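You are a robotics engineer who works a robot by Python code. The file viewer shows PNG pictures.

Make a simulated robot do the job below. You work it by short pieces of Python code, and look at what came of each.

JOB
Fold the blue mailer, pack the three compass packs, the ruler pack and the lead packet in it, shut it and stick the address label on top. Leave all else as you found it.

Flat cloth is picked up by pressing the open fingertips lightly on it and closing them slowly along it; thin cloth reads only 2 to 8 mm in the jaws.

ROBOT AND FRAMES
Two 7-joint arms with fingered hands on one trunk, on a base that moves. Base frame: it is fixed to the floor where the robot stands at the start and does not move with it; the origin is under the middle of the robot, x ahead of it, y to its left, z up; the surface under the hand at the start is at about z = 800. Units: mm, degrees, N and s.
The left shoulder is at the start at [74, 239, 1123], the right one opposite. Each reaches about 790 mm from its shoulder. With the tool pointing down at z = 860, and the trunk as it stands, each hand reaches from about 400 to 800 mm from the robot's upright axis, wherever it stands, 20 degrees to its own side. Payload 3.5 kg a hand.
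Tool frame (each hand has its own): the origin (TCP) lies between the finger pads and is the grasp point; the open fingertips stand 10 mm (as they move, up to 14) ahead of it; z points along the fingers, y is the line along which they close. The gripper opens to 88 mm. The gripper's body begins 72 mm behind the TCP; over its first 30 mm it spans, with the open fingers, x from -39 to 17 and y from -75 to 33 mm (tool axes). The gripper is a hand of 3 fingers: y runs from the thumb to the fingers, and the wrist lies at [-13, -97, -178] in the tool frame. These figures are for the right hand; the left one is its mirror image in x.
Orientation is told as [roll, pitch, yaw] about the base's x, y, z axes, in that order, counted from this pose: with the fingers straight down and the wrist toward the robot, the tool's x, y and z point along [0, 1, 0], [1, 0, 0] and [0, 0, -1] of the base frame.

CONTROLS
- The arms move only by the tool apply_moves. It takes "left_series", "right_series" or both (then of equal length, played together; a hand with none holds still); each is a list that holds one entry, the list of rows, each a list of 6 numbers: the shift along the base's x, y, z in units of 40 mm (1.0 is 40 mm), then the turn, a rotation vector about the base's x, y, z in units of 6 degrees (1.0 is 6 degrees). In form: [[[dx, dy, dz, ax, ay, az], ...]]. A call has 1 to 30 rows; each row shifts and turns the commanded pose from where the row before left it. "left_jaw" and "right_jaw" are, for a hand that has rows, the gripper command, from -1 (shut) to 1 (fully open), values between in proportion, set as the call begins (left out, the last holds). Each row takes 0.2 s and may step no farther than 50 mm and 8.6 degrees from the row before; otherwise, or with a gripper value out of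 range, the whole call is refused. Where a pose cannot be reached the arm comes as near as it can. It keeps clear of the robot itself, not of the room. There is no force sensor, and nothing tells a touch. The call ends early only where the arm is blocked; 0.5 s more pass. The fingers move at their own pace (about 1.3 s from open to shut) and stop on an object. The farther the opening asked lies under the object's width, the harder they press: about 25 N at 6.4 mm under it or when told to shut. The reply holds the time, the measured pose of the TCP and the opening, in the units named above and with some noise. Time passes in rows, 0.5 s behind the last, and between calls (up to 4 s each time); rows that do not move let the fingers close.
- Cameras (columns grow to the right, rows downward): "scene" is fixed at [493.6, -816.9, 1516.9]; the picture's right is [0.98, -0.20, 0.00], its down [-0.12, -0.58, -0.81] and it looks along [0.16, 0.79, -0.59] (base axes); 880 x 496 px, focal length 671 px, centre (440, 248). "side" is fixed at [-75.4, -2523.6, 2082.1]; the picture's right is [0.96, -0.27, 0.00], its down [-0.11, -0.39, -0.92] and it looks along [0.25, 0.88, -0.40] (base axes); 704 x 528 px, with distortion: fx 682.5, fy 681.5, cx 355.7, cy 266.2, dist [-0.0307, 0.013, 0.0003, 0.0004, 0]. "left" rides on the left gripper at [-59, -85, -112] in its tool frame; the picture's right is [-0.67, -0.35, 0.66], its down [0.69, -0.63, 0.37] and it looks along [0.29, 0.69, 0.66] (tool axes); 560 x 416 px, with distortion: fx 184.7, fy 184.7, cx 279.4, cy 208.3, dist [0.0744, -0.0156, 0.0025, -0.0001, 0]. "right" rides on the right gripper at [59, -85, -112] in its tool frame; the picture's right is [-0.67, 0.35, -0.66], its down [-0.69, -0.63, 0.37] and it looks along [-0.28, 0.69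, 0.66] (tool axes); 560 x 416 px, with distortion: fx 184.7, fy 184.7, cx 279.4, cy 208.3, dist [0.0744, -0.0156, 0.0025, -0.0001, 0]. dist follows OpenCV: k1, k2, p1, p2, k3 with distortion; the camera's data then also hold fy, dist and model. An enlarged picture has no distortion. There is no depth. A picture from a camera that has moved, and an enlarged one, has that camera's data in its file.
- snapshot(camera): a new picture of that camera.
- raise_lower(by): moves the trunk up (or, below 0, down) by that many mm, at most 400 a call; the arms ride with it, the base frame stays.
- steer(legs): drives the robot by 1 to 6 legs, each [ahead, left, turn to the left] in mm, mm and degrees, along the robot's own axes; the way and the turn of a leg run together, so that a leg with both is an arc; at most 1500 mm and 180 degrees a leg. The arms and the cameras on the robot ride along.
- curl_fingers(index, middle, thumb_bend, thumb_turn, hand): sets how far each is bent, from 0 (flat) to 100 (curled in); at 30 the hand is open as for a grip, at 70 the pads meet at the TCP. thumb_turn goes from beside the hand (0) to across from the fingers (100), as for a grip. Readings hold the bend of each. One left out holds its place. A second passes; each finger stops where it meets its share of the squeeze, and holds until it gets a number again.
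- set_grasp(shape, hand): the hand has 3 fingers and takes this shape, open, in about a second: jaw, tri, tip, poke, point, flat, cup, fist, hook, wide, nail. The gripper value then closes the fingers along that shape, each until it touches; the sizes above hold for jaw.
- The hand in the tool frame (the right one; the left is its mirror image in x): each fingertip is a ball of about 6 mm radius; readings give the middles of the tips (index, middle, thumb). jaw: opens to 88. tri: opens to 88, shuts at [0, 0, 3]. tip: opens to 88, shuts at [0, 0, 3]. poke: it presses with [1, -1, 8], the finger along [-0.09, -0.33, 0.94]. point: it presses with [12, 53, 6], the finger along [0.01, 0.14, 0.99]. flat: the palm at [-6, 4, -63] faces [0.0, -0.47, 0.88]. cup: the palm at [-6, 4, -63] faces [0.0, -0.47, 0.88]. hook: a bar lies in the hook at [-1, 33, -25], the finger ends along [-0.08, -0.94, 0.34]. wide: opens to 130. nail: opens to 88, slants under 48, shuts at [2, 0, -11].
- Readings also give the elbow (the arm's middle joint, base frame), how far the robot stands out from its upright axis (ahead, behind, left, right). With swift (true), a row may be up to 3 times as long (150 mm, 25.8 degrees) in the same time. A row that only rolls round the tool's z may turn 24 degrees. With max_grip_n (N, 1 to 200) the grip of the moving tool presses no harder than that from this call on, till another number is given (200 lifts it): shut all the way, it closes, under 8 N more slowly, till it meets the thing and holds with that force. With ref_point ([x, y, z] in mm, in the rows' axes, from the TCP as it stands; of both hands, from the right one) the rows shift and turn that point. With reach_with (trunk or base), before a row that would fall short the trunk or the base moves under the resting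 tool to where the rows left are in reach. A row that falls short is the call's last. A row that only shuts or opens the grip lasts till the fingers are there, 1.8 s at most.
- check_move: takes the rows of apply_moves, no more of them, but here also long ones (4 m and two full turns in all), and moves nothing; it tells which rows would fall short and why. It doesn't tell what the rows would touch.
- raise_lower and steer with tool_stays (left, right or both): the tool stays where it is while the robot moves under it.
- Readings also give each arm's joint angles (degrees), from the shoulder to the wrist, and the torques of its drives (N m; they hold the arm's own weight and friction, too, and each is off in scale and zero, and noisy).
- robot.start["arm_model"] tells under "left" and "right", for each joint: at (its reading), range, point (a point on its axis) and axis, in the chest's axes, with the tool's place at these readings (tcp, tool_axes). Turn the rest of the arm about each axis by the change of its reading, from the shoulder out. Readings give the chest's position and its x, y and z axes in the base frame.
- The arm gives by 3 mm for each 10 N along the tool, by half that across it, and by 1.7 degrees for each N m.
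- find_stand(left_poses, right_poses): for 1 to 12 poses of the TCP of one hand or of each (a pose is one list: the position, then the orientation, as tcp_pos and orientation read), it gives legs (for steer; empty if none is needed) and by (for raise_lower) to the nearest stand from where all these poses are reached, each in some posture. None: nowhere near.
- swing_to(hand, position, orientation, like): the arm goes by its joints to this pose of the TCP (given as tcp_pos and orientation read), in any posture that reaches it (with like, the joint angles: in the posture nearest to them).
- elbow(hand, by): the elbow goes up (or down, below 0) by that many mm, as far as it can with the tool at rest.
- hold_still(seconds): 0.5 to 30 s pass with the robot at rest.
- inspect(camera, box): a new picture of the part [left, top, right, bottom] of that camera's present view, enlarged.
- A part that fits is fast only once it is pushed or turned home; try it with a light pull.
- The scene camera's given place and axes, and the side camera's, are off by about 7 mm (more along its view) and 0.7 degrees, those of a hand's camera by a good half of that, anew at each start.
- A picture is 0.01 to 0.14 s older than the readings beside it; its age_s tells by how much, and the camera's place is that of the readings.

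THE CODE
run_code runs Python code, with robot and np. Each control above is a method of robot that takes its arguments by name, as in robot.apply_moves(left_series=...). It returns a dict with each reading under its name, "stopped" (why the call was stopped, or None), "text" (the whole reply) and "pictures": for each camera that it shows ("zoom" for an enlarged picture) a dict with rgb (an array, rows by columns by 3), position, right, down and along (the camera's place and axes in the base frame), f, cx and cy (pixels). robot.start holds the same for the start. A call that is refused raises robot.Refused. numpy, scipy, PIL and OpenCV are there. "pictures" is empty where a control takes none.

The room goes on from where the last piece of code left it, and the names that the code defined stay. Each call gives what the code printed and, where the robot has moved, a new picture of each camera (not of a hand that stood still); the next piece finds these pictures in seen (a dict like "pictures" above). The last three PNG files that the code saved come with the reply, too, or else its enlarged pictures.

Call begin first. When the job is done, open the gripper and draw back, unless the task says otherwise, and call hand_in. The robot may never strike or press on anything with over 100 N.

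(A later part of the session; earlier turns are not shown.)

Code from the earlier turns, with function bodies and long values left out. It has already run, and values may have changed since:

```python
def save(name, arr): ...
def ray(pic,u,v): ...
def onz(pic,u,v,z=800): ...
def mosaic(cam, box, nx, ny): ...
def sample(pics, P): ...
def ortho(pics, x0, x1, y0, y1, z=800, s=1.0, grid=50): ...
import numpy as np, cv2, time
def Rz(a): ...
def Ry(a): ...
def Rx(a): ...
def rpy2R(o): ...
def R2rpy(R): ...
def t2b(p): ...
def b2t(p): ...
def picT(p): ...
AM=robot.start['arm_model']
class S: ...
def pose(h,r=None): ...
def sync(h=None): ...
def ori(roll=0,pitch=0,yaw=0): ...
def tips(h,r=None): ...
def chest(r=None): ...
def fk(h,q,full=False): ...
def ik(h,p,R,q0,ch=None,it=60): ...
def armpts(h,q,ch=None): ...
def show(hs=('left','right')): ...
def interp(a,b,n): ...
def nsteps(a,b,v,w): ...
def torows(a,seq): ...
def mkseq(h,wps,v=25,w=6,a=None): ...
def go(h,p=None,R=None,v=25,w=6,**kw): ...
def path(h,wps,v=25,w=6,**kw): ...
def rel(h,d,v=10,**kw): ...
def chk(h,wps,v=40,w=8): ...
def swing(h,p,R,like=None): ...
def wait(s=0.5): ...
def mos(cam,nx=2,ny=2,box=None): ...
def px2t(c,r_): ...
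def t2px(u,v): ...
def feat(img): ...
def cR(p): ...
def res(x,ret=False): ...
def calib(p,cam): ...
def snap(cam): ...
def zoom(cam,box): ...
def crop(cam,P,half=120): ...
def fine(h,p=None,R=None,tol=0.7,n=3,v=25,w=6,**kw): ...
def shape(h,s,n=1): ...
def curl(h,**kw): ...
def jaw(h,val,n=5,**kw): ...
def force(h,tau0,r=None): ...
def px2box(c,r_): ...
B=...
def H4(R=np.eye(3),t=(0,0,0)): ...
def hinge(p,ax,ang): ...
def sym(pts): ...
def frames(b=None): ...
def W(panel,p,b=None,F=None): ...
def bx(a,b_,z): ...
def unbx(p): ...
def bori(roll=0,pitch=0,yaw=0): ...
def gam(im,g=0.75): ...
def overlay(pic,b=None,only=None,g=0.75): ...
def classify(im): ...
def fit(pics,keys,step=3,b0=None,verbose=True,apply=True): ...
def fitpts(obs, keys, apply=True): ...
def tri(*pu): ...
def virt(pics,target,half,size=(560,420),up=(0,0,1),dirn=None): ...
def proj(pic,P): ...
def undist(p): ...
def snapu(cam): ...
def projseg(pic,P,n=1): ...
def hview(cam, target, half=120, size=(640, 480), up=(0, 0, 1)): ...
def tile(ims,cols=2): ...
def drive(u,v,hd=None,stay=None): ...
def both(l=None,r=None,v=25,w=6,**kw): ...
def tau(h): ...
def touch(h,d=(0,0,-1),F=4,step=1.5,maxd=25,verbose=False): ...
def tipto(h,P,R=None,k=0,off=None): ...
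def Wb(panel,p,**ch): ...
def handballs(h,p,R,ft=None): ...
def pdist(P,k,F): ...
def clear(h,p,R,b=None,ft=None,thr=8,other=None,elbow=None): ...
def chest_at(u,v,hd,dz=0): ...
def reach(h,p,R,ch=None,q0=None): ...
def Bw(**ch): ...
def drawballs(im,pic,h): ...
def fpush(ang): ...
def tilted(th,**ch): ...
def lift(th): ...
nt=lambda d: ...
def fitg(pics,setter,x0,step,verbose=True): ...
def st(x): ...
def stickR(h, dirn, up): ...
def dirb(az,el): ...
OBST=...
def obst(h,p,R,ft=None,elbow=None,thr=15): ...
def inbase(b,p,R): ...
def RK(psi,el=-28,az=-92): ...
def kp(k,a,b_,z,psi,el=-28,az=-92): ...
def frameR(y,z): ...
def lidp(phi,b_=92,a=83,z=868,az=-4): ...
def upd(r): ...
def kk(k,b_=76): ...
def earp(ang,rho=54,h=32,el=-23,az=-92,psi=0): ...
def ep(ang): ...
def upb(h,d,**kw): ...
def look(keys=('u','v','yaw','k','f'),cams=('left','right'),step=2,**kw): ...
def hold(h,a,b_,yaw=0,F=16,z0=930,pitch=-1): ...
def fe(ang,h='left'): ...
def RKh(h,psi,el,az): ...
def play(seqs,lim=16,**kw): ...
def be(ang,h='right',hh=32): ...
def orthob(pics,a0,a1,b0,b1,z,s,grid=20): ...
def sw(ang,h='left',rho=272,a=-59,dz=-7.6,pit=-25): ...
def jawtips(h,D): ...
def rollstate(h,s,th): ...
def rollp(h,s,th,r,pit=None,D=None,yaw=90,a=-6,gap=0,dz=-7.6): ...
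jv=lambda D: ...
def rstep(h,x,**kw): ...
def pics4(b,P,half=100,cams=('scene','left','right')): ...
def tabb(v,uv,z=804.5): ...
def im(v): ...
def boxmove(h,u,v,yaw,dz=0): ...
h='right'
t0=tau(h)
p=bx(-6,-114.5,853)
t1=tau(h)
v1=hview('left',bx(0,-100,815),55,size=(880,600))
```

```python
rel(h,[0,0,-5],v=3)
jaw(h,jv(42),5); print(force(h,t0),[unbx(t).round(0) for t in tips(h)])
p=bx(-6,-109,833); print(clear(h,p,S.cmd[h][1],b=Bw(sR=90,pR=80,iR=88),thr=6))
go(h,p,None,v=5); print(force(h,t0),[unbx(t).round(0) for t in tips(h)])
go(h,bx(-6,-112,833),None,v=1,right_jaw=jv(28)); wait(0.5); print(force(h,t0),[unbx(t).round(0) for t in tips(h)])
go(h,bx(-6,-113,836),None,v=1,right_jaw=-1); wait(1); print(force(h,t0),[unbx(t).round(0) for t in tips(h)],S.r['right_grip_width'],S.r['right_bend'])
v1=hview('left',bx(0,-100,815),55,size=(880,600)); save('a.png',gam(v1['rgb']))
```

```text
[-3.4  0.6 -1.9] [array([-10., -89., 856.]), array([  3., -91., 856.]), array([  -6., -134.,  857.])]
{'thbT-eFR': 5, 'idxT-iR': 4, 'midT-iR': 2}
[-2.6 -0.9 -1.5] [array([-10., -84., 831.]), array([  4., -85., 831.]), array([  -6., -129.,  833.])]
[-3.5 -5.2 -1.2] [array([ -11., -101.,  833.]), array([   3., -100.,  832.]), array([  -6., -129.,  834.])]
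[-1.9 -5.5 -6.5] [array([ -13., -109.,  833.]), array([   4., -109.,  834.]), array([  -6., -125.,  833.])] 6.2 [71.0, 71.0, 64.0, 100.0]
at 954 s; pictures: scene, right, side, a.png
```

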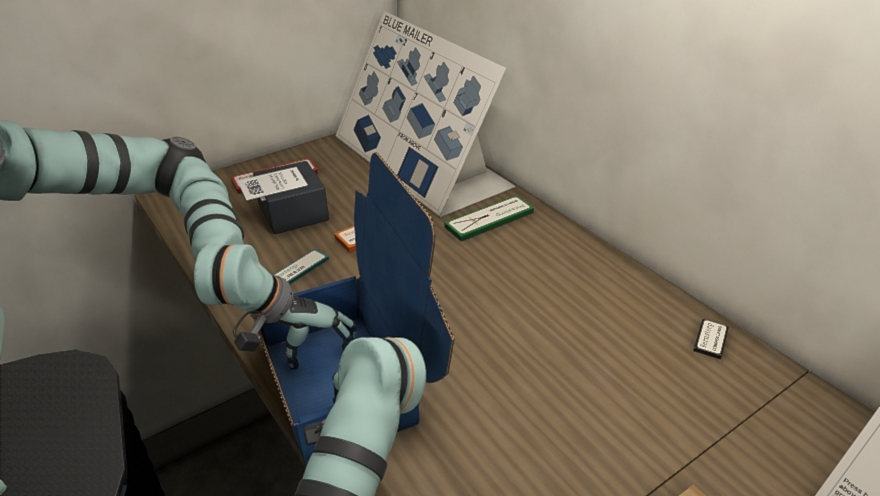

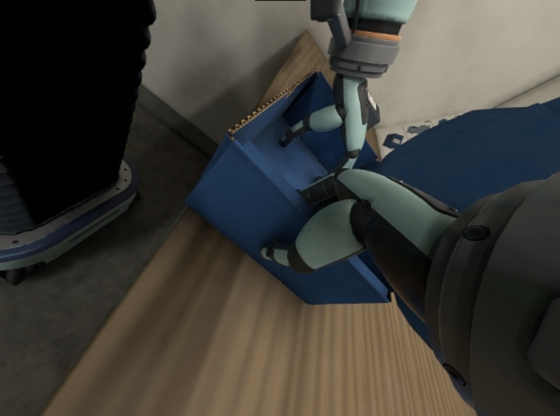

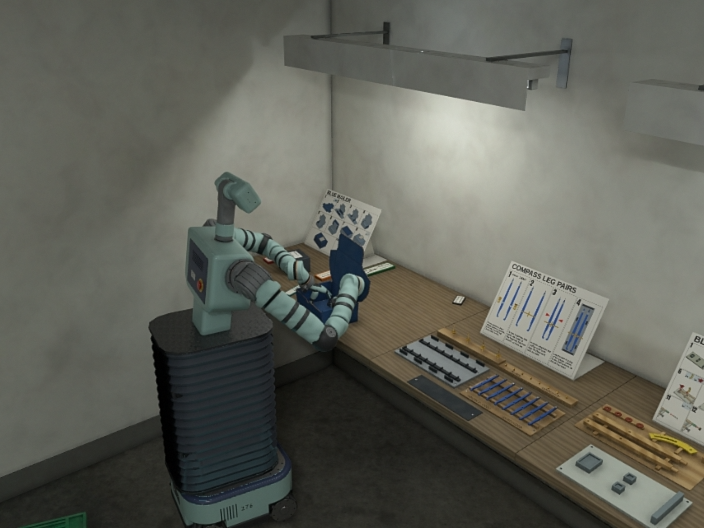

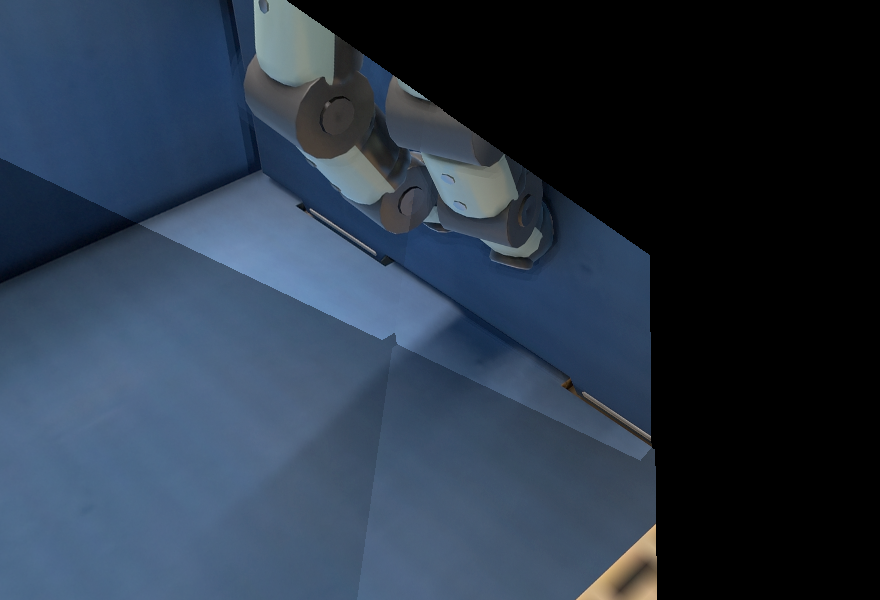

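```python
rel(h,[0,0,-6],v=2); print(force(h,t0)); rel(h,[0,0,3],v=2)
for D in [24,30,38,50]: jaw(h,jv(D),3)
wait(1)
v1=hview('left',bx(0,-100,815),55,size=(880,600))
B.update(sR=90,pR=90,iR=90,eFR=90,eBR=90,eFL=90,eBL=90)
upb(h,[0,0,110],v=20)
upb('left',[0,0,25],v=8); upb('left',[0,0,110],v=25)
upb(h,[-30,-90,20],v=25)
ps=look(('u','v','yaw','k','f')); fit(ps,['lid','tuck','dL','dR','k'],step=3)
save('a.png',gam(v1['rgb'])); save('b.png',tile([overlay(p) for p in ps]))
```

```text
[-4.7 -7.3  5.3]
fit {'u': 389.9, 'v': -325.7, 'yaw': -11.8, 'k': 85.6, 'f': 85.7} 5772
fit {'lid': -2.0, 'tuck': -0.9, 'dL': -6.6, 'dR': 1.8, 'k': 85.7} 5615
at 968 s; pictures: scene, right, left, side, a.png, b.png
```

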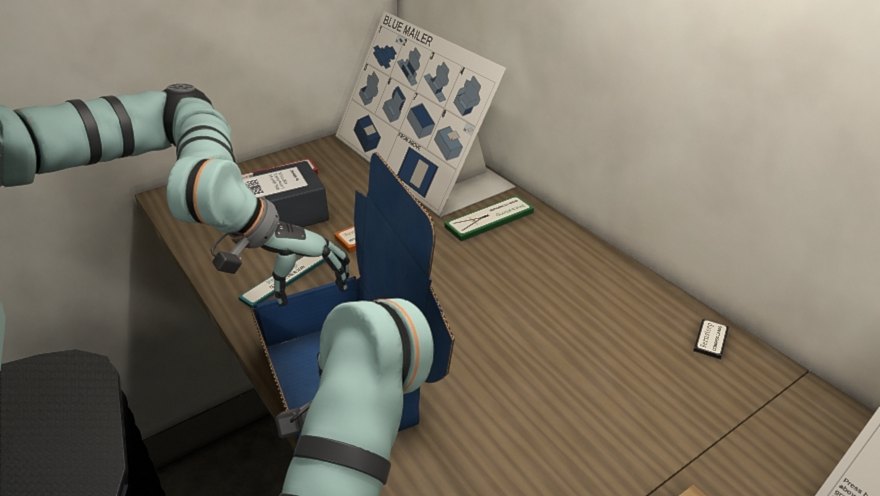

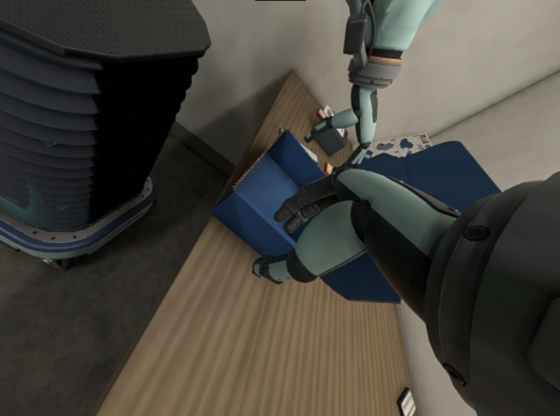

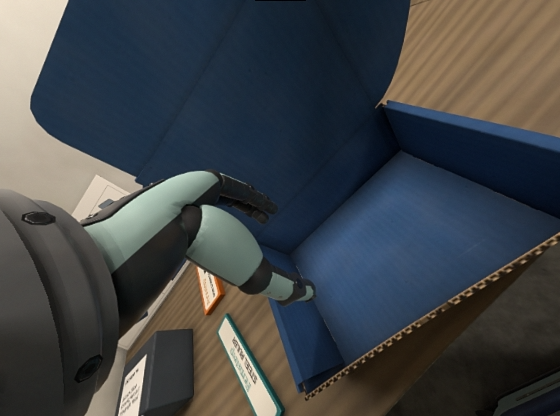

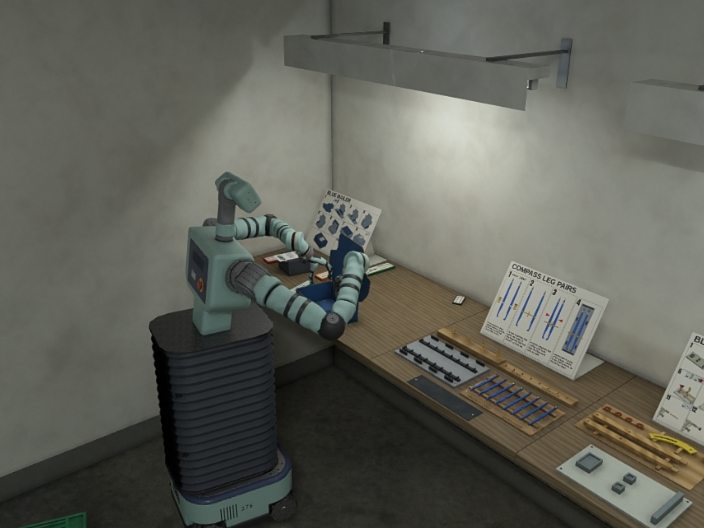

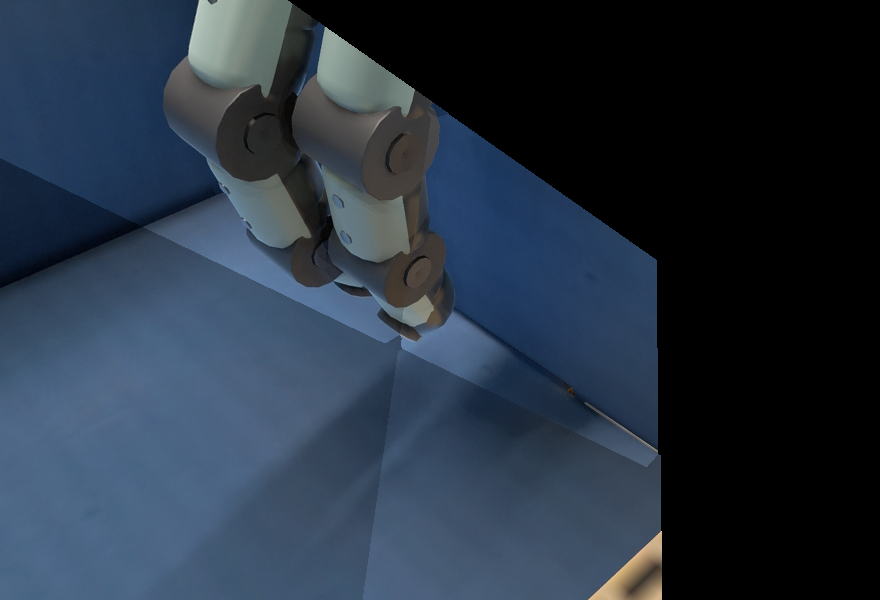

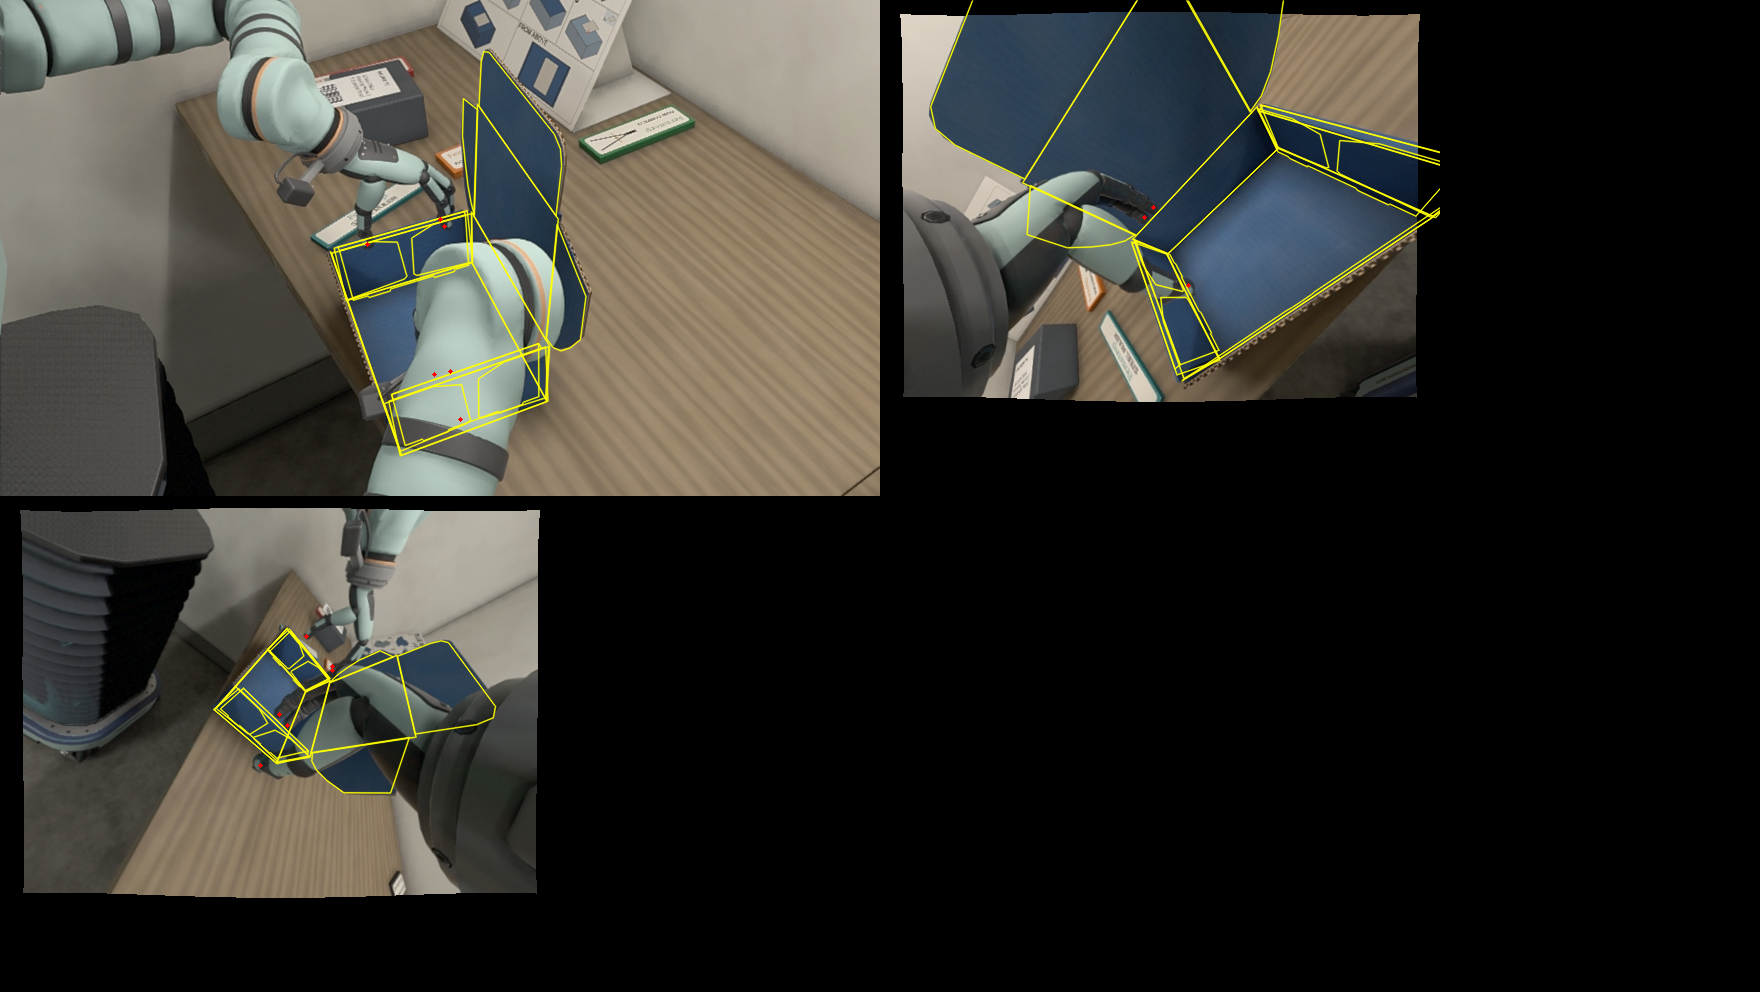

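```python
print({k:v for k,v in S.r.items() if 'stand' in k or 'robot' in k or 'chest' in k or 'trunk' in k})
tg=(np.array([470,-60,960.]),ori(0,-10,-25))
wp=[(bx(-25,110,965),ori(0,-5,-20)),tg]
for x in wp: print(reach('left',*x)[:2],clear('left',*x,thr=25),obst('left',*x))
path('left',wp)
ms=mos('left',2,2)
o=ortho(ms,330,950,-260,345,z=814,s=1.5)
save('a.png',gam(o))
s1=crop('scene',[700,-60,830],170); save('b.png',s1['rgb'])
```

```text
{'trunk travel left (down, up)': [-209.0, 246.0], 'robot x, y, heading': [39.4, -247.8, 12.4], 'stands out': [514.0, 250.0, 413.0, 546.0], 'chest position': [59.6, -243.2, 1131.3], 'chest axes': [[0.9649, 0.2063, -0.1627], [-0.209, 0.9779, 0.0008], [0.1593, 0.0333, 0.9867]]}
([71, 60, -55, 138, 81, -110, 115], 0.0) {} {}
([46, 93, -39, 128, 70, -56, 67], 0.2) {} {}
at 971 s; pictures: scene, left, side, a.png, b.png
```

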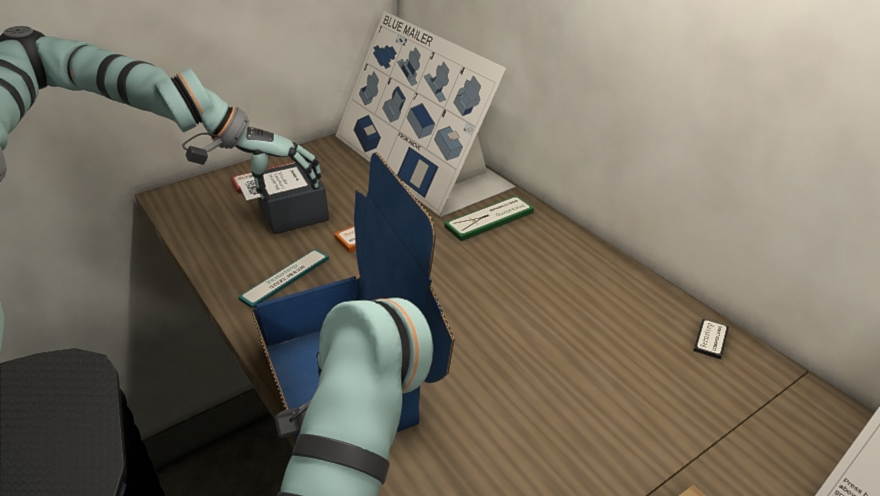

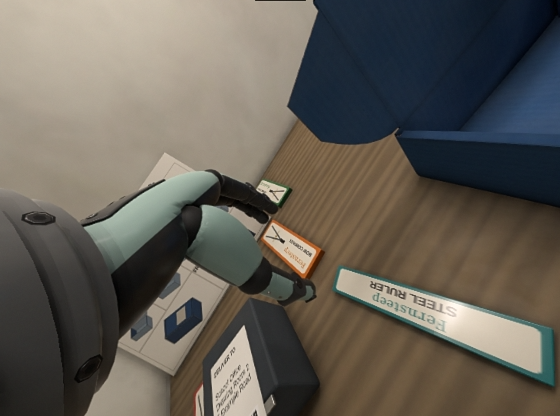

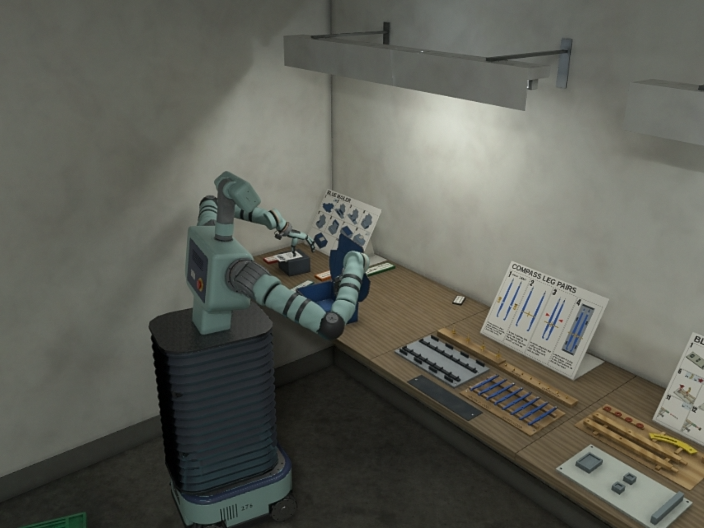

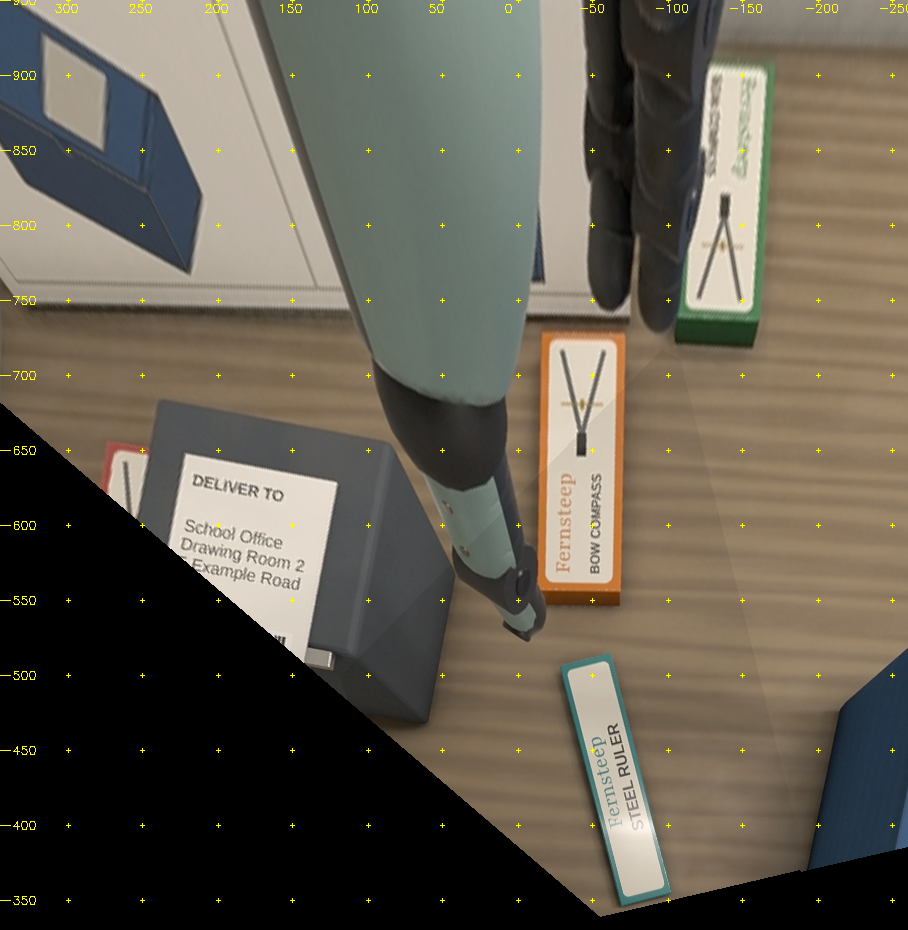

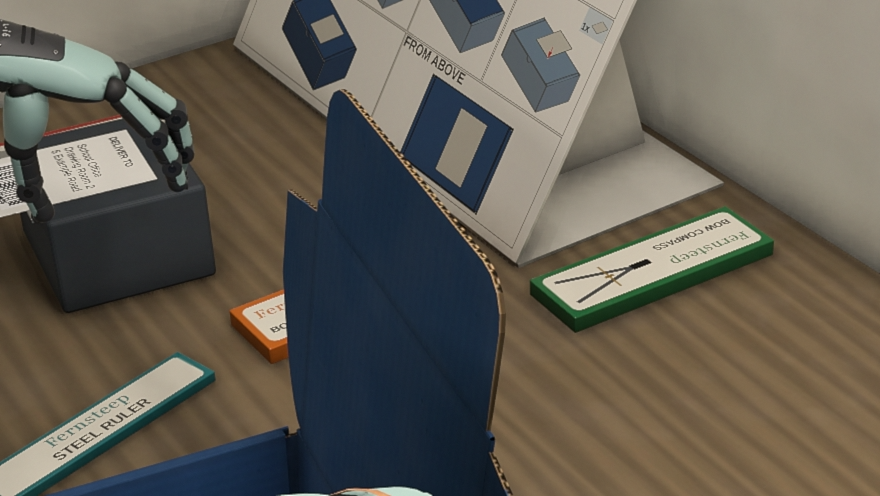

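```python
def vheight(pic,bot,top):
    P=onz(pic,*bot,800); o,d=ray(pic,*top); t=((P-o)[:2]@d[:2])/(d[:2]@d[:2]); return P,(o+t*d)[2]
print('green',vheight(s1,(576,331),(576,317)), [onz(s1,*x,816) for x in [(530,281),(576,317),(773,237),(727,208)]])
print('orange',vheight(s1,(272,362),(272,349)), [onz(s1,*x,816) for x in [(231,309),(272,349)]])
print('ruler',vheight(s1,(215,379),(215,373)), [onz(s1,*x,807) for x in [(178,352),(215,373)]])
print('card',onz(s1,519,263,800),onz(s1,723,183,800),onz(s1,233,47,800))
sc=snap('scene'); P0=onz(s1,519,263,800); P1=onz(s1,233,47,800); e=(P1-P0)/np.linalg.norm(P1-P0)
def onplane(pic,uv,P,n):
    o,d=ray(pic,*uv); return o+d*((P-o)@n)/(d@n)
print('card top right',onplane(sc,(505,68),P0,e), 'mid',onplane(s1,(636,0),P0,e))
print('disp',onz(s1,67,311,800),onz(s1,215,272,800))
z1=crop('scene',[885,-590,806],50); z2=crop('scene',[830,-130,810],70); z3=crop('scene',[434,-65,806],70)
save('a.png',tile([z1['rgb'],z2['rgb'],z3['rgb']]))
```

```text
green (array([ 740.7, -158.9,  800. ]), np.float64(811.5155944217047)) [array([ 737.9, -111.1,  816. ]), array([ 736.8, -163.8,  816. ]), array([ 907.3, -170.7,  816. ]), array([ 907.3, -122. ,  816. ])]
orange (array([559.9, -65.3, 800. ]), np.float64(810.4861936169202)) [array([558.4, -16.4, 816. ]), array([557.4, -72.6, 816. ])]
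ruler (array([520.9, -59. , 800. ]), np.float64(804.8002131672284)) [array([511.9, -26.8, 807. ]), array([520.2, -61.9, 807. ])]
card [759.3 -69.1 800. ] [946.6 -74.6 800. ] [762.7 350.6 800. ]
card top right [ 906.5  -70.3 1061.3] mid [859.6 -69.9 973.9]
disp [477.2  71.1 800. ] [581.7  51.9 800. ]
at 971 s; pictures: a.png
```

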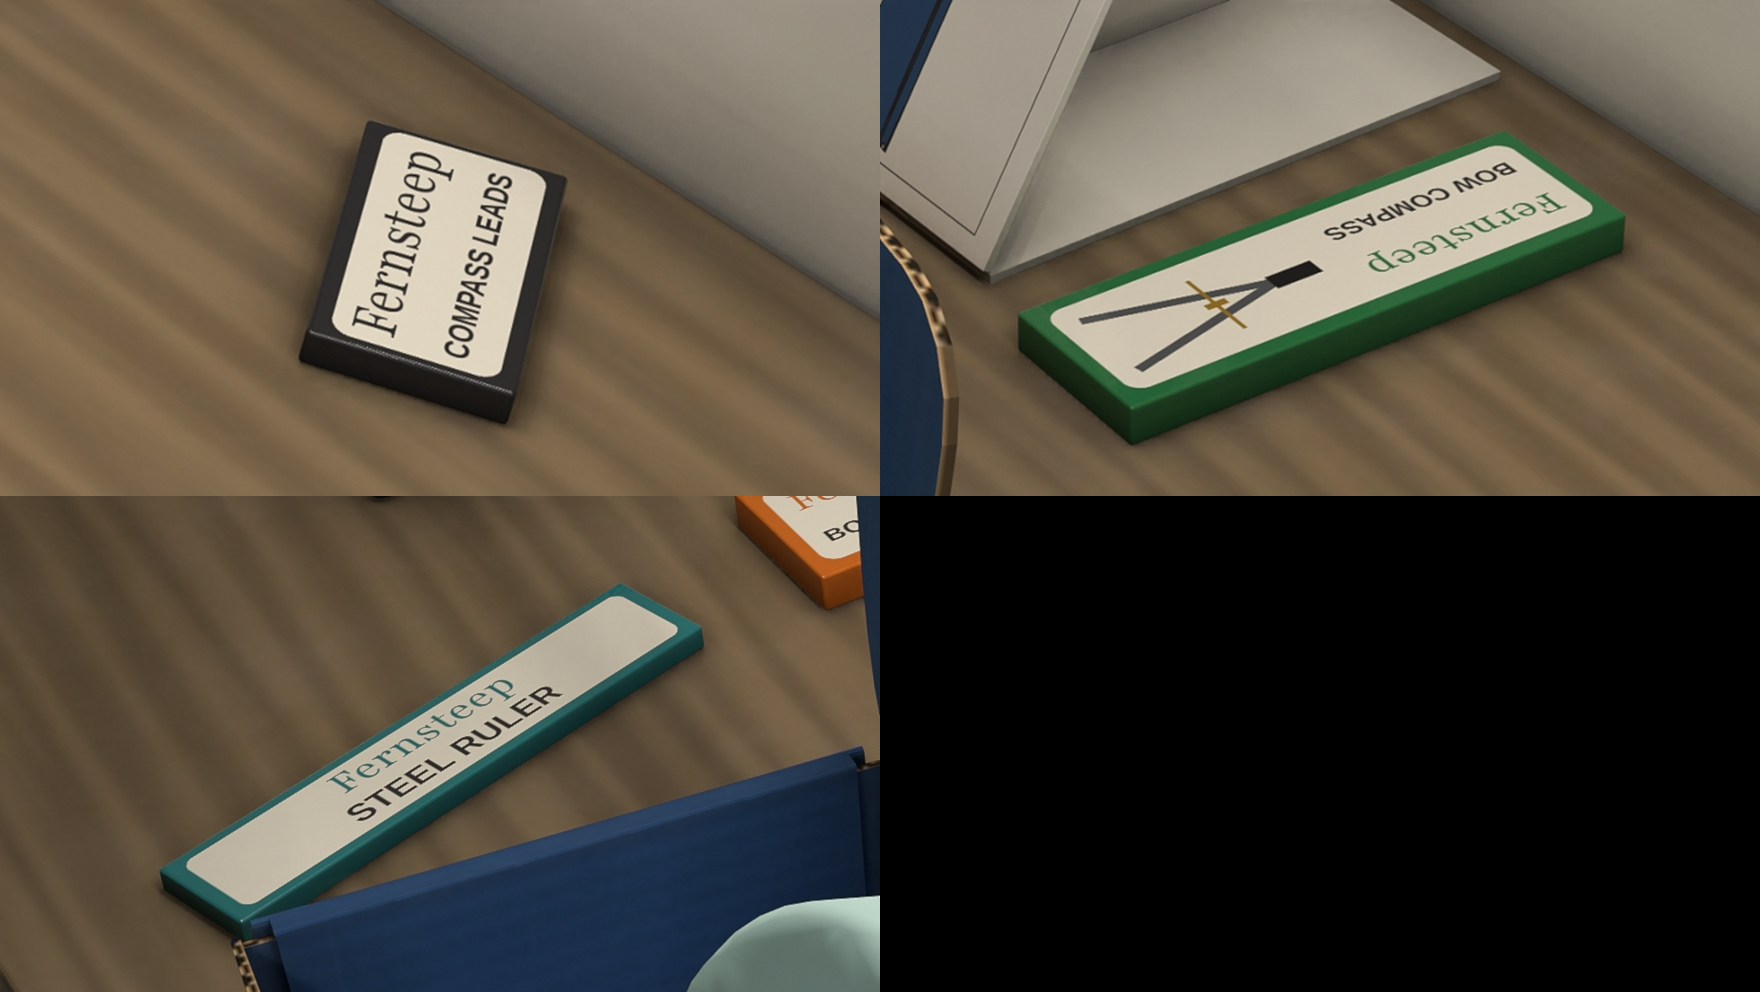

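```python
def grabwall(h,a=-4,z=846):
    s=1 if h=='left' else -1
    R=bori(0,0,-s*90)
    jaw(h,jv(52),4)
    go(h,bx(a,s*113,925),R); go(h,bx(a,s*113,890),R,v=15); fine(h,bx(a,s*113,z),R,v=12)
    t=tau(h); jaw(h,-1,7,max_grip_n=200); print('grab',force(h,t),[unbx(x).round(0) for x in tips(h)],S.r[h+'_grip_width']); return t
def slidebox(h,u,v,yaw,n=None):
    B0=dict(B); c0=S.cmd[h]; q=unbx(c0[0]); seq=[]
    n=n or int(max(np.hypot(u-B0['u'],v-B0['v'])/6,abs(yaw-B0['yaw'])/1.3,3))
    for k in range(1,n+1):
        s=k/n; yw=B0['yaw']+(yaw-B0['yaw'])*s; uu=B0['u']+(u-B0['u'])*s; vv=B0['v']+(v-B0['v'])*s
        seq.append((Rz(yw)@q+np.array([uu,vv,0.5]),Rz(yw-B0['yaw'])@c0[1]))
    play({h:seq}); B.update(u=u,v=v,yaw=yaw)
def letgo(h,up=100):
    for D in [24,34,52]: jaw(h,jv(D),3)
    upb(h,[0,0,up],v=20)
OBST['card']=([755,-72,800],[950,350,1070]); 
t0=grabwall('right'); slidebox('right',452,-380,-20); print(force('right',t0)); letgo('right')
upb('right',[-50,-110,10])
ps=look(('u','v','yaw','k','f'))
save('b.png',tile([overlay(p) for p in ps])); show()
```

```text
grab [ 0.3  0.9 -1.2] [array([  -8., -109.,  843.]), array([   9., -108.,  844.]), array([  -2., -124.,  844.])] 1.9
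[ 1.1  1.7 -2.4]
fit {'u': 444.1, 'v': -372.9, 'yaw': -14.4, 'k': 86.6, 'f': 83.8} 5468
left [468.6 -58.1 958.9] [ -0.3  -9.8 -24.7]  err [-1.4  1.9 -1.1] 0.4 w 68.9 bend [38.0, 39.0, 40.0, 99.0] q [43, 94, -35, 130, 72, -58, 67]
right [ 324.4 -568.8  956.4] [ 0.1 -0.2 70.2]  err [1.6 2.9 0.5] 0.3 w 39.1 bend [52.0, 52.0, 53.0, 100.0] q [42, 64, -14, 110, 132, -102, -7]
at 991 s; pictures: scene, right, side, b.png
```

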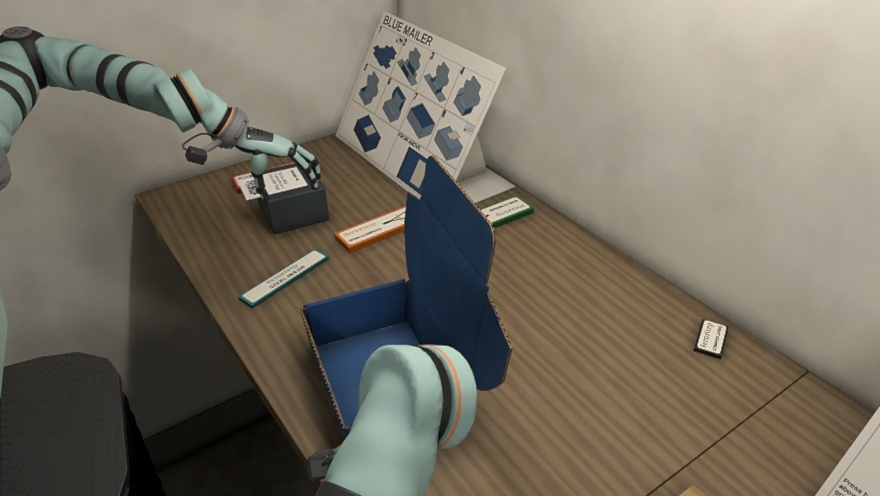

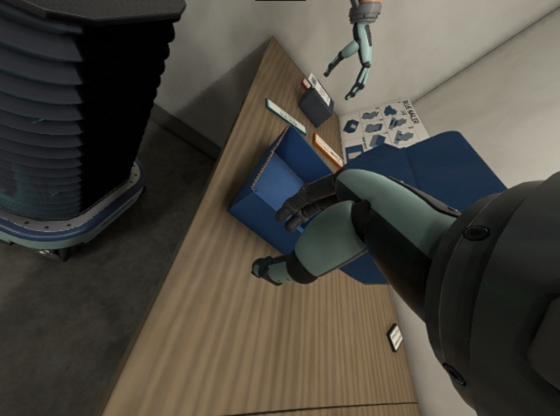

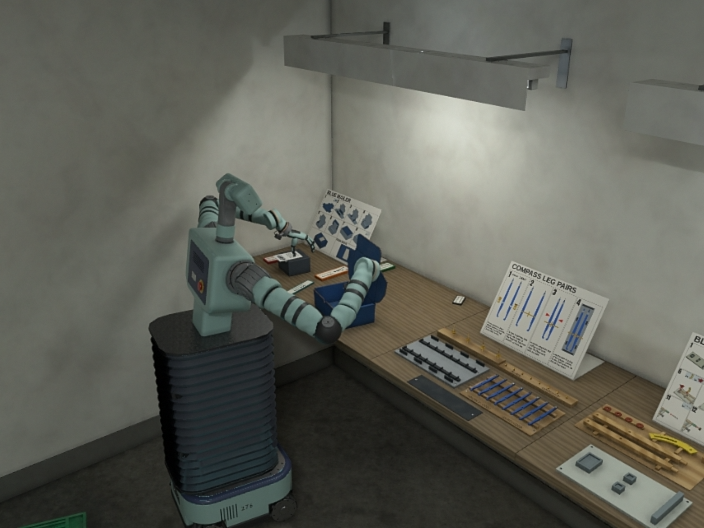

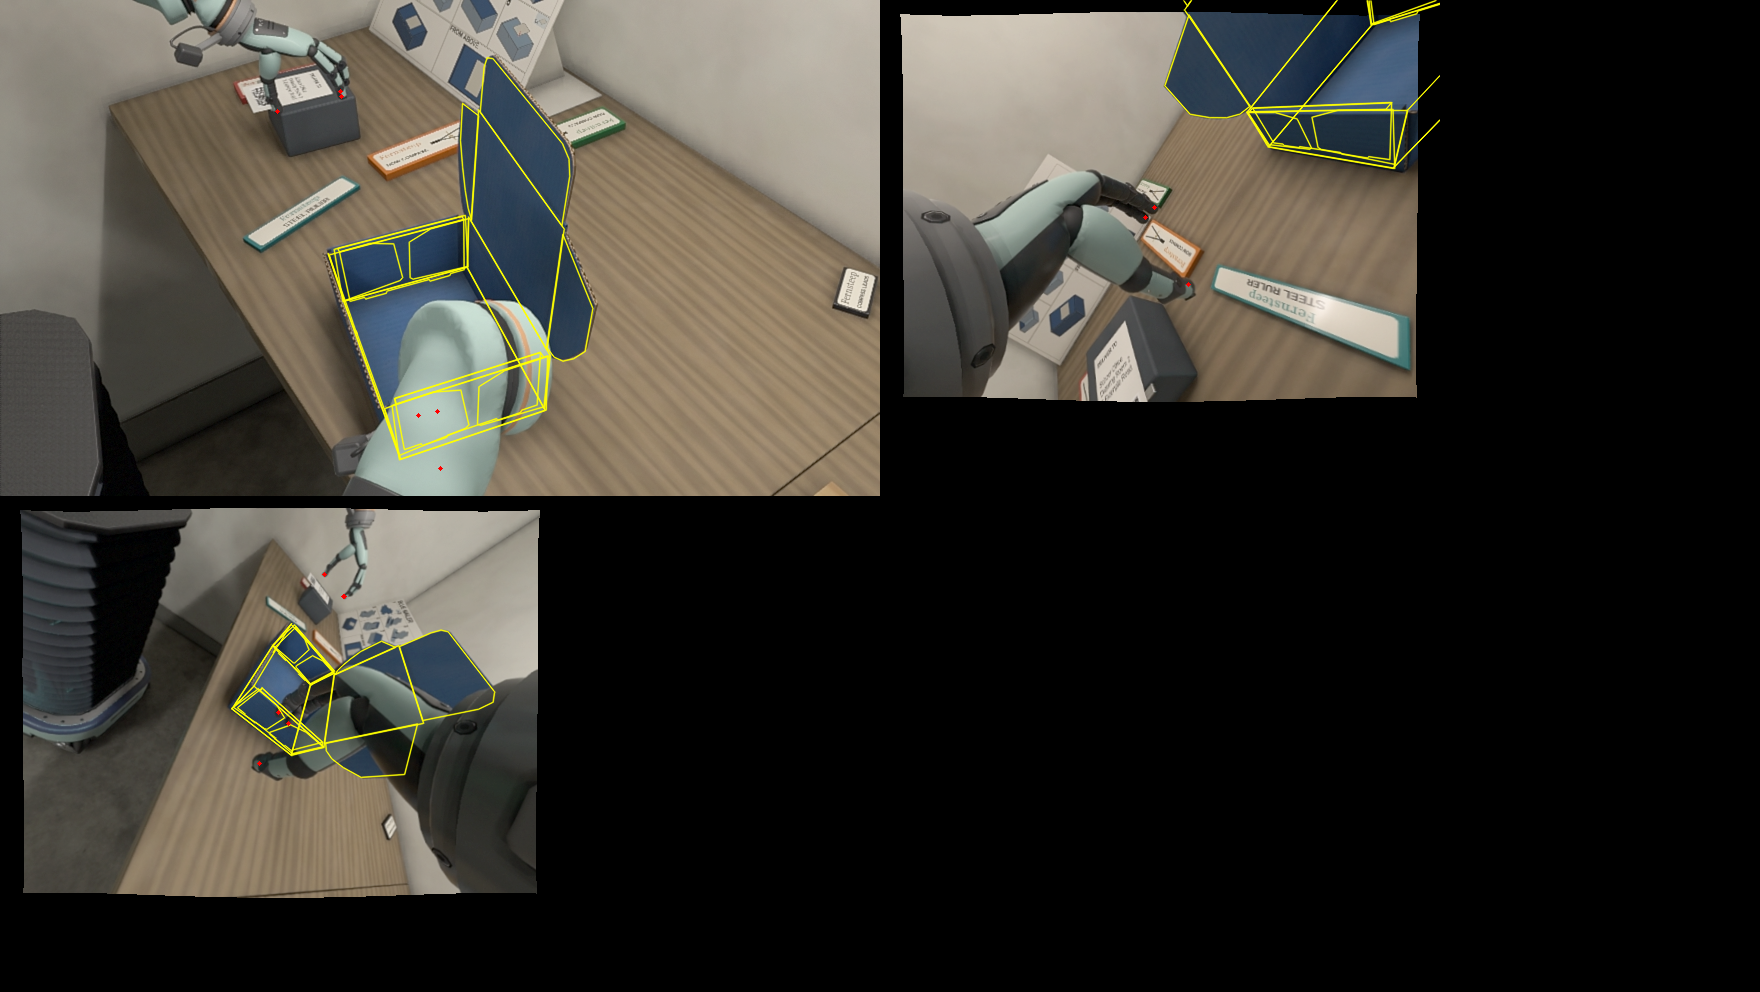

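```python
def lean(R,deg): return Ry(-deg)@R   # wrist leans toward the robot
Rg=lean(ori(0,0,-93),15); print(Rg@np.array([13,-97,-178]))
PP={'orange':([645,-41,811],ori(0,0,-91)),'green':([768,-135,811],Rg),'green2':([726,-135,811],ori(0,0,-93)),'ruler':([434,-65,808],ori(0,0,-76)),'place':(bx(15,0,815),bori()),'above':(bx(-10,0,905),bori())}
for st in [(-10,-230,-20),(-10,-280,-20),(0,-300,-25),(0,-250,-30)]:
    ch=chest_at(*st); print(st)
    for k,(p,R) in PP.items():
        q=reach('left',np.array(p,float),R,ch,q0=[45,55,-30,100,110,-90,10]); print('  ',k,q[:2],q[2].round(0),obst('left',p,R,elbow=q[2],thr=20))
```

```text
[-28.6  96.2 176.6]
(-10, -230, -20)
   orange ([45, 54, -16, 57, 123, -99, -47], 0.2) [377. 109. 997.] {'idx-orange': 12, 'idxT-orange': 9, 'mid-orange': 17, 'midT-orange': 9, 'thb-orange': 5, 'thbT-orange': -2}
   green ([70, 36, -12, 19, 98, -83, -76], 19.8) [ 435.  -27. 1042.] {'thb-card': 4, 'thbT-card': 17, 'palm-card': -1, 'ring-card': -14, 'wrist-card': -46, 'arm-card': -39}
   green2 ([70, 37, -14, 19, 105, -98, -61], 22.1) [ 436.  -25. 1045.] {'thb-orange': 15, 'palm-card': 2, 'ring-card': -14, 'wrist-card': -51, 'arm-card': -44}
   ruler ([-3, 68, -3, 123, 99, -65, -13], 0.0) [ 224.  238. 1005.] {}
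   place ([51, 20, -49, 105, 52, -122, 111], 0.1) [359. -64. 916.] {}
   above ([68, 29, -56, 116, 84, -139, 138], 0.0) [ 418.  -68. 1003.] {}
(-10, -280, -20)
   orange ([43, 57, -14, 52, 127, -103, -52], 0.0) [ 373.   72. 1005.] {'idx-orange': 12, 'idxT-orange': 9, 'mid-orange': 17, 'midT-orange': 9, 'thb-orange': 5, 'thbT-orange': -2}
   green ([67, 40, -10, 21, 101, -87, -77], 21.0) [ 431.  -48. 1038.] {'thb-card': 4, 'thbT-card': 17, 'palm-card': -1, 'ring-card': -14, 'wrist-card': -46, 'arm-card': -39}
   green2 ([68, 40, -10, 19, 105, -103, -63], 23.5) [ 434.  -51. 1045.] {'thb-orange': 15, 'palm-card': 2, 'ring-card': -14, 'wrist-card': -51, 'arm-card': -44}
   ruler ([-13, 70, 6, 120, 108, -65, -25], 0.1) [ 195.  204. 1022.] {}
   place ([45, 27, -47, 114, 54, -123, 110], 0.0) [355. -65. 910.] {}
   above ([65, 38, -55, 125, 86, -139, 138], 0.0) [ 421.  -68. 1006.] {}
(0, -300, -25)
   orange ([30, 65, -7, 59, 132, -101, -53], 0.1) [ 373.   75. 1009.] {'idx-orange': 12, 'idxT-orange': 9, 'mid-orange': 17, 'midT-orange': 9, 'thb-orange': 5, 'thbT-orange': -2}
   green ([67, 47, -12, 11, 108, -89, -85], 0.5) [ 463.  -79. 1057.] {'thb-card': 4, 'thbT-card': 17, 'palm-card': -1, 'ring-card': -14, 'wrist-card': -46, 'arm-card': -39}
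   green2 ([66, 48, -19, 14, 119, -103, -68], 3.6) [ 461.  -74. 1054.] {'thb-orange': 15, 'palm-card': 2, 'ring-card': -14, 'wrist-card': -51, 'arm-card': -44}
   ruler ([-30, 66, 20, 121, 111, -64, -32], 0.0) [ 184.  184. 1038.] {}
   place ([39, 35, -44, 123, 57, -127, 115], 0.2) [373. -66. 907.] {}
   above ([62, 47, -54, 135, 91, -142, 147], 0.1) [ 449.  -75. 1017.] {}
(0, -250, -30)
   orange ([20, 67, -3, 69, 131, -94, -49], 0.0) [ 380.  119. 1009.] {'idx-orange': 12, 'idxT-orange': 9, 'mid-orange': 17, 'midT-orange': 9, 'thb-orange': 5, 'thbT-orange': -2}
   green ([51, 52, -9, 38, 109, -87, -68], 0.1) [ 454.   -7. 1011.] {'thb-card': 4, 'thbT-card': 17, 'palm-card': -1, 'ring-card': -14, 'wrist-card': -46, 'arm-card': -39}
   green2 ([53, 53, -15, 35, 120, -100, -55], 0.0) [ 460.  -11. 1021.] {'thb-orange': 15, 'palm-card': 2, 'ring-card': -14, 'wrist-card': -51, 'arm-card': -44}
   ruler ([-34, 65, 20, 127, 103, -58, -23], 0.0) [ 212.  219. 1042.] {}
   place ([41, 32, -44, 120, 58, -132, 121], 0.0) [392. -68. 905.] {}
   above ([65, 45, -56, 130, 95, -145, 154], 0.0) [ 470.  -83. 1023.] {}
at 991 s; pictures: none, as the robot has not moved
```

```python
print(np.array(AM['left']['range']).tolist())
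def obst(h,p,R,ft=None,elbow=None,thr=15):
    nm,P,r=handballs(h,np.array(p,float),R,ft); out={}
    if elbow is not None:
        wc=P[nm.index('wrist')]; nm=nm+['arm']*8; P=np.vstack([P,np.linspace(wc,elbow,8)]); r=np.r_[r,[52]*8]
    ds={k:np.linalg.norm(np.maximum(np.maximum(np.array(lo)-P,P-np.array(hi)),0),axis=1)-r for k,(lo,hi) in OBST.items() if k!='card'}
    dn=np.maximum((757+(P[:,2]-800)*0.565-P[:,0])*0.871,0); dv=np.maximum(-72-P[:,1],0)
    ds['card']=np.hypot(dn,dv)-r
    for k,d in ds.items():
        for n_,x in zip(nm,d):
            if x<thr: out[n_+'-'+k]=min(out.get(n_+'-'+k,99),round(float(x)))
    return out
OBST['disp']=([476,50,800],[605,210,866])
drive(-8,-240,-22)
jaw('left',jv(86),3)
tg=(np.array([645,-42,880.]),ori(0,0,-91))
wp=[(np.array([560,-50,950.]),ori(0,0,-60)),tg]
show()
for x in wp: q=reach('left',*x); print(q[:2],clear('left',*x,thr=25),obst('left',*x,elbow=q[2]))
path('left',wp)
ms=mos('left',2,2)
o=ortho(ms,520,950,-220,80,z=812,s=2,grid=20); save('a.png',gam(o)); show()
```

```text
[[-66.0, 170.0], [-23.0, 147.0], [-147.0, 147.0], [2.0, 144.0], [-164.0, 164.0], [-164.0, 164.0], [-172.0, 172.0]]
robot [  -7.3 -249.8] -22.3
left [ 549.7 -160.8  959.6] [ -0.2  -9.9 -35.6]  err [ 0.2  0.1 -0.5] 0.0 w 74.6 bend [36.0, 37.0, 37.0, 98.0] q [43, 94, -34, 130, 72, -57, 67]
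right [ 316.6 -638.   957.2] [ 0.1  0.  59.9]  err [ 0.3 -0.  -0.3] 0.1 w 39.1 bend [52.0, 52.0, 53.0, 100.0] q [43, 64, -14, 110, 132, -102, -7]
([35, 107, -38, 110, 133, -45, -18], 0.1) {} {}
([50, 75, -38, 66, 144, -89, -49], 0.1) {} {}
left [645.2 -38.7 877.7] [  0.   0. -91.]  err [ 0.2  3.3 -2.3] 0.0 w 74.6 bend [36.0, 37.0, 37.0, 98.0] q [49, 76, -38, 67, 144, -88, -49]
right [ 316.8 -637.8  957.3] [ 0.1  0.  59.9]  err [ 0.5  0.2 -0.2] 0.1 w 39.1 bend [52.0, 52.0, 53.0, 100.0] q [43, 64, -14, 110, 132, -102, -7]
at 997 s; pictures: scene, right, left, side, a.png
```

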